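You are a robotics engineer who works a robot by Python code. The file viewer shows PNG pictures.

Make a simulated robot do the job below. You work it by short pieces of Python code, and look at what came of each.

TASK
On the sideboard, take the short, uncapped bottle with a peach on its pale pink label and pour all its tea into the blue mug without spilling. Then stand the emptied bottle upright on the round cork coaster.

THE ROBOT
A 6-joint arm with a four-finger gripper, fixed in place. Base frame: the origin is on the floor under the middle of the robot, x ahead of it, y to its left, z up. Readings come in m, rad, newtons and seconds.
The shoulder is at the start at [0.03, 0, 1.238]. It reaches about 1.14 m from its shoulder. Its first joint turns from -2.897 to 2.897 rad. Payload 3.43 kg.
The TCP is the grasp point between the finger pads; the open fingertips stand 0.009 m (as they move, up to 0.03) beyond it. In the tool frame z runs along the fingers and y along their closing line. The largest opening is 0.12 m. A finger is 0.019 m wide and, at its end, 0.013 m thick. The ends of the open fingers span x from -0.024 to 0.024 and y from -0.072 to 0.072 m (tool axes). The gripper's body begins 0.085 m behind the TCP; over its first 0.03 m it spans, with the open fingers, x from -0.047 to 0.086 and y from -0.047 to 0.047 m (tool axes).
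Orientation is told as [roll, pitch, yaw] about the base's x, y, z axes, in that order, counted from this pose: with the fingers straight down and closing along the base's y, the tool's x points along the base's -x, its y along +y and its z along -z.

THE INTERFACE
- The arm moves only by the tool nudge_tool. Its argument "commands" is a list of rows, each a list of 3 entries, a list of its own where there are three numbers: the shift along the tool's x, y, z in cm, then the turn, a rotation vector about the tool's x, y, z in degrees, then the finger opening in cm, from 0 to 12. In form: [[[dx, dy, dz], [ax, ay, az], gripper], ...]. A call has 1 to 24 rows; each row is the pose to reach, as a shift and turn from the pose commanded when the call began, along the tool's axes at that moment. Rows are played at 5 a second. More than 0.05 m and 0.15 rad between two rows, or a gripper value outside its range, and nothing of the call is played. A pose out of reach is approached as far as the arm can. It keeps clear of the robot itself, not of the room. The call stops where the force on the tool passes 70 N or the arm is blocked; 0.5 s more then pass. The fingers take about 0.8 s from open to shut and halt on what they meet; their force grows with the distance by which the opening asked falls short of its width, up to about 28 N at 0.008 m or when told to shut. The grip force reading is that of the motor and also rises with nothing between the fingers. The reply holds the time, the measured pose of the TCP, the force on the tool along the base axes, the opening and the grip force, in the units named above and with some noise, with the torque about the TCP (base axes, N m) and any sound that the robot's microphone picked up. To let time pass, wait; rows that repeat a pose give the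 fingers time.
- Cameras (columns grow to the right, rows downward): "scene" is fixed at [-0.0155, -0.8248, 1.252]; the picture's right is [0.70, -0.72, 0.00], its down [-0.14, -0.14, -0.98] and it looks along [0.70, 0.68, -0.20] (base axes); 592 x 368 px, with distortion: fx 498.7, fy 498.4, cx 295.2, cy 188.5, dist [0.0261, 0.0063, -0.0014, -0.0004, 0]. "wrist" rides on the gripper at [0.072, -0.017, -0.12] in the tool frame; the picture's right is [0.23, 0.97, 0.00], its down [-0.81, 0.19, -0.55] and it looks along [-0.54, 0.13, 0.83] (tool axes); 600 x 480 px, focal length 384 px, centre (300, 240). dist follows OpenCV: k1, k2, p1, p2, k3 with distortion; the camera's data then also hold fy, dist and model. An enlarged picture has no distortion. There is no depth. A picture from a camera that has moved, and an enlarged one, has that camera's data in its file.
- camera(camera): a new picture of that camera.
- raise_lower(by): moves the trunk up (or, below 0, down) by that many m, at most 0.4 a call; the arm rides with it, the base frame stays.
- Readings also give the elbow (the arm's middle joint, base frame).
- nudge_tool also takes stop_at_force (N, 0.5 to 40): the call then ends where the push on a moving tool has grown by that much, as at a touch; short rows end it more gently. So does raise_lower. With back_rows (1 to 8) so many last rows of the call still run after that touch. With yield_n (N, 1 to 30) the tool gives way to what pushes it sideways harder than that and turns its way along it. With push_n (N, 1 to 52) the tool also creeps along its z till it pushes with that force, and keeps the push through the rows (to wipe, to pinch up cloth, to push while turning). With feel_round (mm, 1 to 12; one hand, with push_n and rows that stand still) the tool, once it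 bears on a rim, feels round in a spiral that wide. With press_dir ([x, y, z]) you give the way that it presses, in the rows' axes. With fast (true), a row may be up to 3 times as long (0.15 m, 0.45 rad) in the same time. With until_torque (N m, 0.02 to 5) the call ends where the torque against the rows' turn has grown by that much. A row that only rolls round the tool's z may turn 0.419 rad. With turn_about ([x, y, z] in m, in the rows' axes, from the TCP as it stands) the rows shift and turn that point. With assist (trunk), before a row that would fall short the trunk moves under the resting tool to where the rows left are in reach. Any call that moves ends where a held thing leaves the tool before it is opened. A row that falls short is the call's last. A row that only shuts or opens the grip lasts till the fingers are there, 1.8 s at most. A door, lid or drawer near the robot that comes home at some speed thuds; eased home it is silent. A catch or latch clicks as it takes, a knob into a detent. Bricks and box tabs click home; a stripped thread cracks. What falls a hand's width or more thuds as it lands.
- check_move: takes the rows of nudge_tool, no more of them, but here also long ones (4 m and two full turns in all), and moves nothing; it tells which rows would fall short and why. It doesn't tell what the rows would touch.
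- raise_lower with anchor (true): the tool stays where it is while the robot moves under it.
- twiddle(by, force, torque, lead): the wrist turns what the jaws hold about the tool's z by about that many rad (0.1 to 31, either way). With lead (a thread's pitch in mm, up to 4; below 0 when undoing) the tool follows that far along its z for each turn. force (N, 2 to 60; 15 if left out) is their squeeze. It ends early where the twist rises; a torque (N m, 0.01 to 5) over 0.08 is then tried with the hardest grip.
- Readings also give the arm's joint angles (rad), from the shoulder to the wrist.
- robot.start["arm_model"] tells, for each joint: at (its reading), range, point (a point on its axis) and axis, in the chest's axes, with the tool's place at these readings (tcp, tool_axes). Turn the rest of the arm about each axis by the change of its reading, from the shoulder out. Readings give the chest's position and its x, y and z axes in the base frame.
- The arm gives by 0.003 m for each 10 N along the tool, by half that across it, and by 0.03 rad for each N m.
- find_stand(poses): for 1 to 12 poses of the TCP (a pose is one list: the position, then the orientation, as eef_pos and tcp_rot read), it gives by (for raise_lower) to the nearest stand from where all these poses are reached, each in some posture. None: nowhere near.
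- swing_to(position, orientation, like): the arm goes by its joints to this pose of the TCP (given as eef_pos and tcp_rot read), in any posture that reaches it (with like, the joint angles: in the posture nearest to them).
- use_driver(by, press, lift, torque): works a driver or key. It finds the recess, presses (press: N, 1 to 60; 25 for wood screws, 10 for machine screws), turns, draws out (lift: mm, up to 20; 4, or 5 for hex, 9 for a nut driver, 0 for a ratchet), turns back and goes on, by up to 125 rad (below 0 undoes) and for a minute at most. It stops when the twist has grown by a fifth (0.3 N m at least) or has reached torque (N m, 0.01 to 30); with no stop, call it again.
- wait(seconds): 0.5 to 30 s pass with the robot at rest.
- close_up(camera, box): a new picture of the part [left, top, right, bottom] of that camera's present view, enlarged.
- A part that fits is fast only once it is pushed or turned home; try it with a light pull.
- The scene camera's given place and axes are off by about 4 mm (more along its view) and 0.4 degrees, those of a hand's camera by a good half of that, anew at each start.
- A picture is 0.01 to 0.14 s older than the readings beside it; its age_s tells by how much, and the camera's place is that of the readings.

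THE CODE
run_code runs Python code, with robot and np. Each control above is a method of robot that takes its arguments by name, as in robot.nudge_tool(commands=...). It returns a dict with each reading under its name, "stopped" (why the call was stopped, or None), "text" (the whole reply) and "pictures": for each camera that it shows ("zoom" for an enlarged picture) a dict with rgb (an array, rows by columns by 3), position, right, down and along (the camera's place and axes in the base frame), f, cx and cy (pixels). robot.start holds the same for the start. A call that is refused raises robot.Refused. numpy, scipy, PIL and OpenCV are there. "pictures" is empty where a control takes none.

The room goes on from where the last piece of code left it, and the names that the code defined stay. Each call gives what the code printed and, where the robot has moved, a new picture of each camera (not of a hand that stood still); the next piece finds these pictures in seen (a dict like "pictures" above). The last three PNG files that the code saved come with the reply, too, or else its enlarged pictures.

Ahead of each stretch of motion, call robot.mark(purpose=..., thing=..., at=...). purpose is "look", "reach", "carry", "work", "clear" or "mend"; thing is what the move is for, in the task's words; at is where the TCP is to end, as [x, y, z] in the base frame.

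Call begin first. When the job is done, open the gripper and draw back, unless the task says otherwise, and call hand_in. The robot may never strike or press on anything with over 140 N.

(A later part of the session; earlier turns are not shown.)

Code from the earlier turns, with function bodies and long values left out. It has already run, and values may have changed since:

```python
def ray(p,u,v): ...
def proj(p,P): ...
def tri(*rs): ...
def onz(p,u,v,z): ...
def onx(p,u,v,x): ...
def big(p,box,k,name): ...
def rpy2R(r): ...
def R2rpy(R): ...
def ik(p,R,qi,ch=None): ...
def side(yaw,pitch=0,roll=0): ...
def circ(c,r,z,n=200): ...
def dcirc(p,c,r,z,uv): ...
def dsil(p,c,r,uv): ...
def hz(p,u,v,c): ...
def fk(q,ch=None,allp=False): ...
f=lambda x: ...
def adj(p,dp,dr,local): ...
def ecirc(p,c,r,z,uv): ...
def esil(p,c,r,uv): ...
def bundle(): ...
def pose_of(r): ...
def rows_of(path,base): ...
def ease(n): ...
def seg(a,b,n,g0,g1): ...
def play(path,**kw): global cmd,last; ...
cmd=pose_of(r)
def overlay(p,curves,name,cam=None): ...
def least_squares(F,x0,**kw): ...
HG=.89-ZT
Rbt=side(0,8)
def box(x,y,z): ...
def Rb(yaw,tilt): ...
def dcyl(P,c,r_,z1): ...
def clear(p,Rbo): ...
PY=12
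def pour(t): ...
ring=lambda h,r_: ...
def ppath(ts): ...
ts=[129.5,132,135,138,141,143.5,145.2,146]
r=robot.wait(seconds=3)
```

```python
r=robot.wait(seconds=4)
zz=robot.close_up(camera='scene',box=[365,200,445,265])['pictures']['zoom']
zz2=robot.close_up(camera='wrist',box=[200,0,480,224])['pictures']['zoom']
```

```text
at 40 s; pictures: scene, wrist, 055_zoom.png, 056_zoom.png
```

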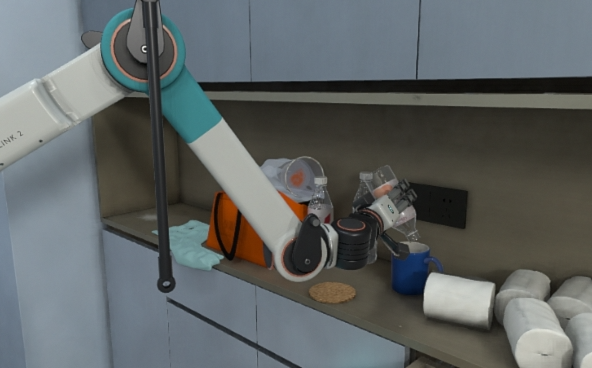

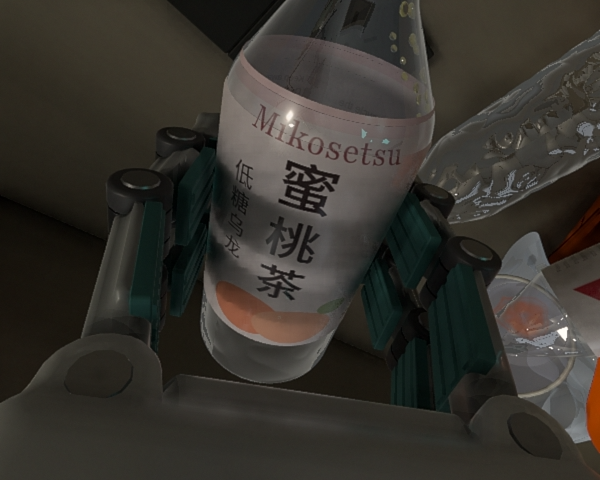

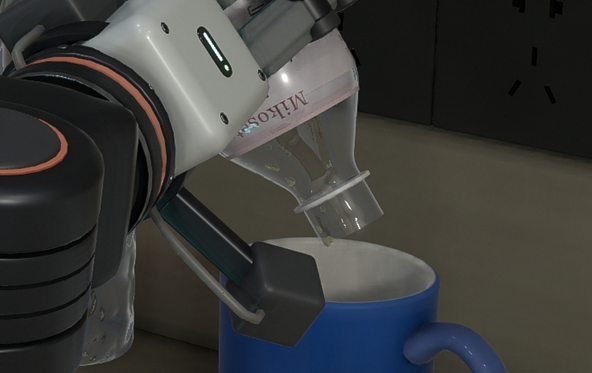

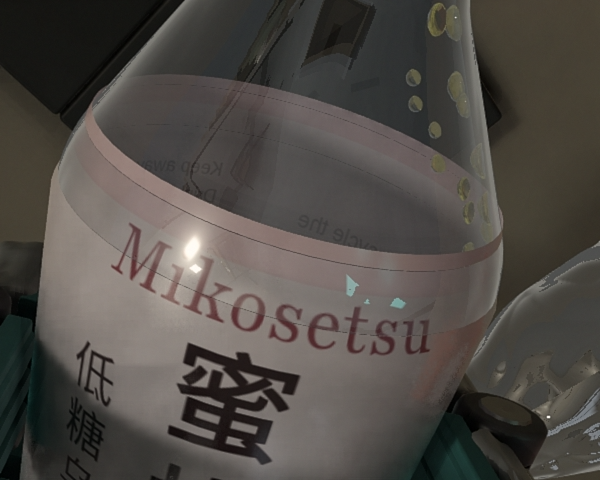

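```python
C=np.array([.7462,-.1864]); ZC=.8246; CY=26
above=np.r_[C,ZC+HG+.012]; back=[];cl=[]
for t in ease(24):
    tilt=146*(1-t); u=np.clip((100-tilt)/100,0,1); w=u*u*(3-2*u)
    p=pour(max(tilt,70))[0]+[0,0,.012*np.sin(np.pi*min(t*1.3,1))]
    p=np.r_[p[:2]*(1-w)+above[:2]*w, p[2]*(1-u**3)+above[2]*u**3]
    Rbo=Rb(PY+(CY-PY)*w,tilt); back.append((p,Rbo@Rbt,5.5)); cl.append(clear(p,Rbo))
print(np.min(cl,axis=0)); print(np.array([b[0] for b in back]))
ck=robot.check_move(commands=rows_of(back,cmd))['text']; print(ck)
if 'every row' in ck and np.min(cl)>.009:
    robot.mark(purpose='carry',thing='emptied bottle to the round cork coaster',at=np.r_[C,ZC+HG].tolist())
    r=play(back)
    zz=robot.close_up(camera='scene',box=[280,200,440,315])['pictures']['zoom']
```

```text
[0.0147 0.032  0.0466 0.0544 0.0203 0.0172]
[[ 0.868  -0.2388  1.0122]
 [ 0.8668 -0.2333  1.01  ]
 [ 0.8655 -0.2271  1.0069]
 [ 0.864  -0.2198  1.0028]
 [ 0.8624 -0.2125  0.9974]
 [ 0.8609 -0.2053  0.9907]
 [ 0.8594 -0.1986  0.9834]
 [ 0.8582 -0.1927  0.9752]
 [ 0.8567 -0.188   0.9667]
 [ 0.8526 -0.1856  0.9585]
 [ 0.8459 -0.1851  0.9512]
 [ 0.837  -0.1862  0.9458]
 [ 0.8261 -0.1869  0.9423]
 [ 0.8139 -0.1868  0.9393]
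 [ 0.8014 -0.1867  0.9357]
 [ 0.7894 -0.1866  0.9318]
 [ 0.7783 -0.1866  0.9277]
 [ 0.7687 -0.1865  0.9247]
 [ 0.7608 -0.1865  0.9219]
 [ 0.7548 -0.1864  0.9189]
 [ 0.7505 -0.1864  0.9159]
 [ 0.7479 -0.1864  0.9128]
 [ 0.7466 -0.1864  0.9099]
 [ 0.7462 -0.1864  0.9072]]
every row is in reach
clock: 45.5
eef_pos: [0.7471, -0.1862, 0.9071]
tcp_rot: [-0.007, 1.432, -2.697]
force: [0.2, -0.1, -0.2]
ft_torque: [0.0, 0.01, 0.01]
grip_width: 0.0606
grasp_force: 15.8
joint angles: [0.529, 1.021, 0.0, 2.82, -1.737, -0.986, -1.48]
elbow: [0.3352, -0.1796, 1.3085]
joints allow a turn about the tool's z of: [4.363, -1.396]
trunk travel left (down, up): [-0.075, 0.465]
chest position: [0.0035, -0.001, 1.0909]
chest axes: [[1.0, 0.0, -0.0034], [0.0, 1.0, 0.0009], [0.0034, -0.0009, 1.0]]
at 46 s; pictures: scene, wrist, 060_zoom.png
```

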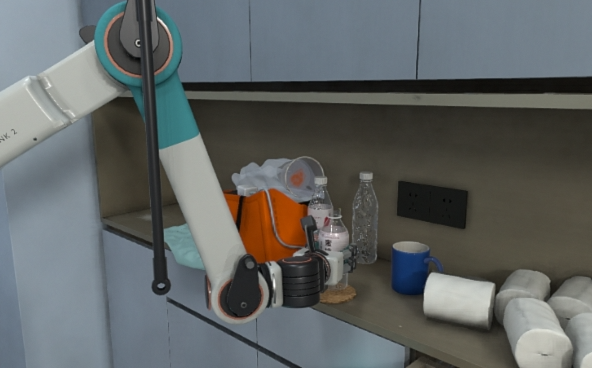

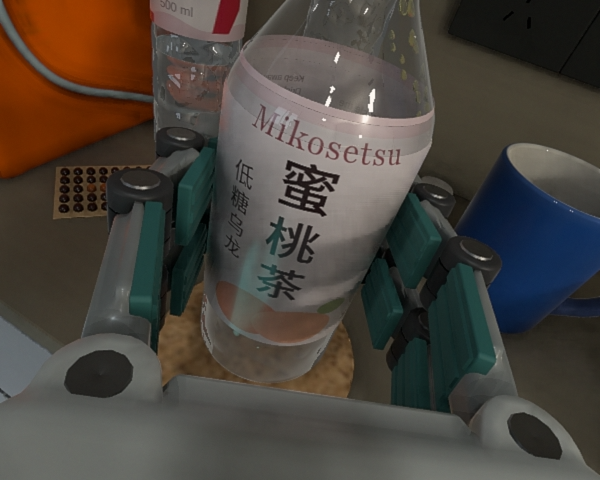

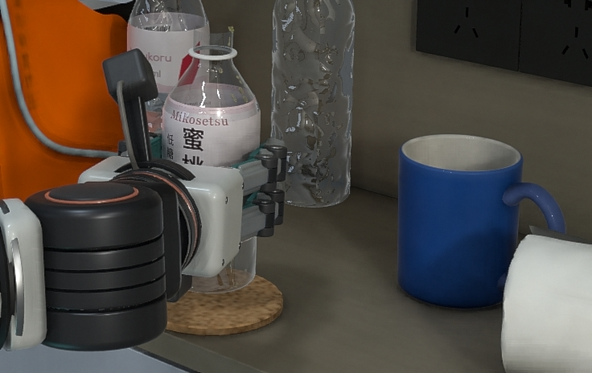

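```python
Rc=cmd[1]
robot.mark(purpose='carry',thing='emptied bottle to the round cork coaster',at=np.r_[C,ZC+HG].tolist())
path=[(np.r_[C,ZC+HG+d],Rc,5.5) for d in (.009,.006,.004,.0025,.001,0,-.001,-.002,-.003)]
r=play(path,stop_at_force=3)
```

```text
clock: 47.5
eef_pos: [0.7474, -0.1867, 0.8957]
tcp_rot: [-0.019, 1.429, -2.707]
force: [1.0, -1.0, -0.1]
ft_torque: [0.0, -0.02, 0.03]
grip_width: 0.0606
grasp_force: 15.7
joint angles: [0.531, 1.047, 0.0, 2.836, -1.738, -0.988, -1.478]
elbow: [0.3386, -0.1815, 1.3007]
joints allow a turn about the tool's z of: [4.363, -1.396]
trunk travel left (down, up): [-0.078, 0.462]
chest position: [0.0034, -0.001, 1.0909]
chest axes: [[1.0, 0.0, -0.0033], [0.0, 1.0, 0.0009], [0.0033, -0.0009, 1.0]]
stopped in row 8: the force on the tool changed by as much as was asked; the commanded pose now lies on the row's line, as far along as the tool got
at 48 s; pictures: scene, wrist
```

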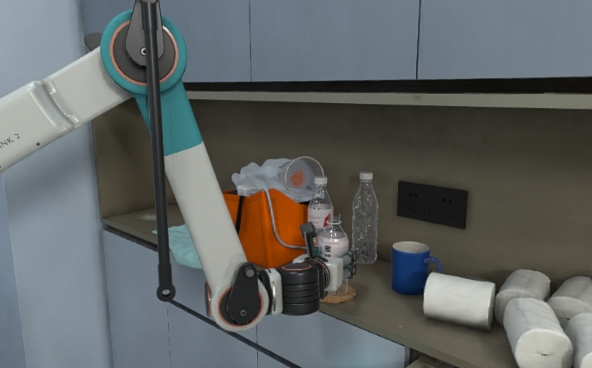

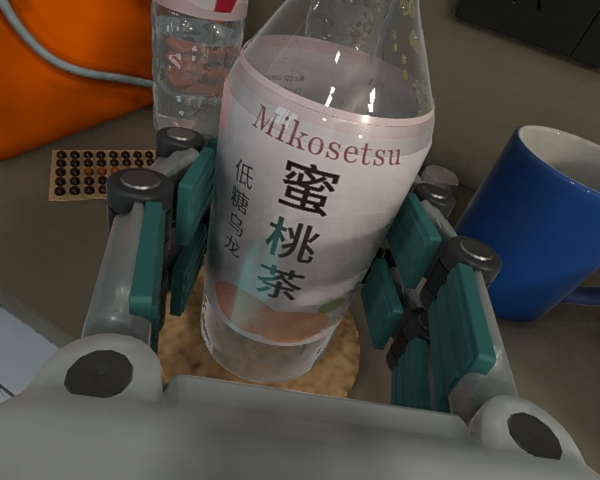

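```python
p0,Rc=cmd; hd=np.array([np.cos(np.radians(CY)),np.sin(np.radians(CY)),0])
path=[(p0,Rc,g) for g in (6.4,7.4,8.6,9.8)]
for t in ease(10): path.append((p0-hd*.14*t+np.array([0,0,.025*t+.06*t*t]),Rc,min(12,10.2+3*t)))
ck=robot.check_move(commands=rows_of(path,cmd))['text']; print(ck, path[-1][0])
if 'every row' in ck:
    robot.mark(purpose='clear',thing='emptied bottle on the round cork coaster',at=path[-1][0].tolist())
    r=play(path)
    e1=robot.close_up(camera='scene',box=[280,190,460,315])['pictures']['zoom']
    e2=robot.close_up(camera='wrist',box=[130,0,530,320])['pictures']['zoom']
```

```text
every row is in reach [ 0.6216 -0.2481  0.9807]
clock: 51.4
eef_pos: [0.6186, -0.2457, 0.9805]
tcp_rot: [0.001, 1.426, -2.693]
force: [0.2, 0.5, -0.1]
ft_torque: [0.03, 0.01, 0.0]
grip_width: 0.1202
grasp_force: 0.0
joint angles: [0.756, 0.791, 0.0, 2.84, -1.723, -1.21, -1.518]
elbow: [0.2476, -0.2036, 1.3843]
joints allow a turn about the tool's z of: [4.538, -1.396]
trunk travel left (down, up): [-0.078, 0.462]
chest position: [0.0023, -0.0003, 1.0892]
chest axes: [[1.0, 0.0, -0.0024], [0.0, 1.0, 0.0011], [0.0024, -0.0011, 1.0]]
at 51 s; pictures: scene, wrist, 066_zoom.png, 067_zoom.png
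```

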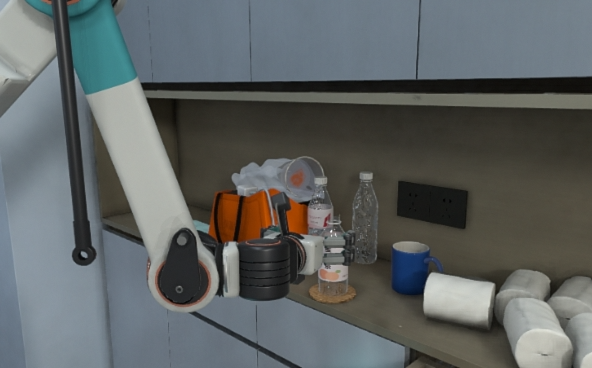

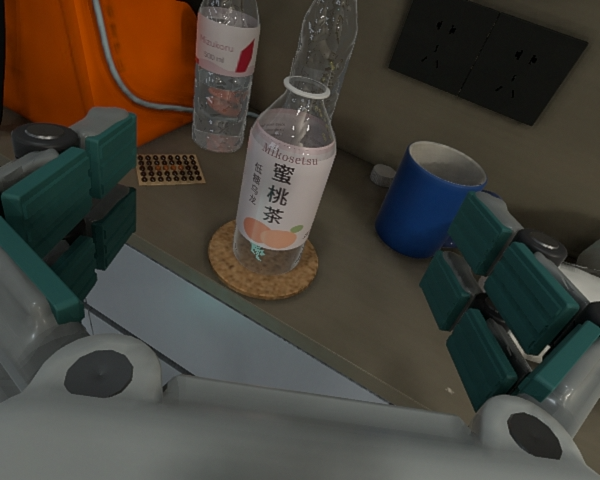

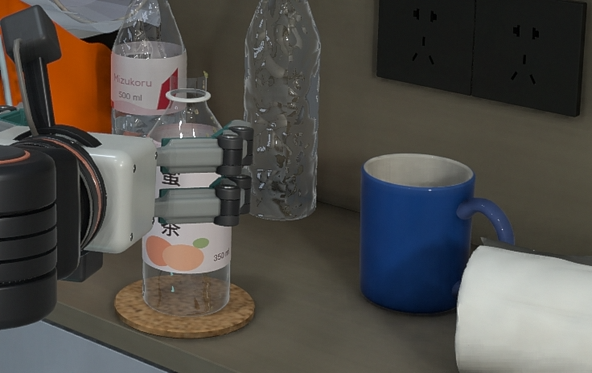

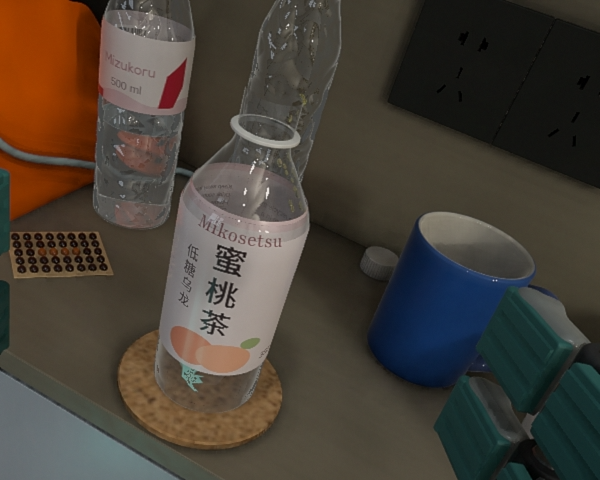

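Request:
hand_in()

```text
Handed in.
```

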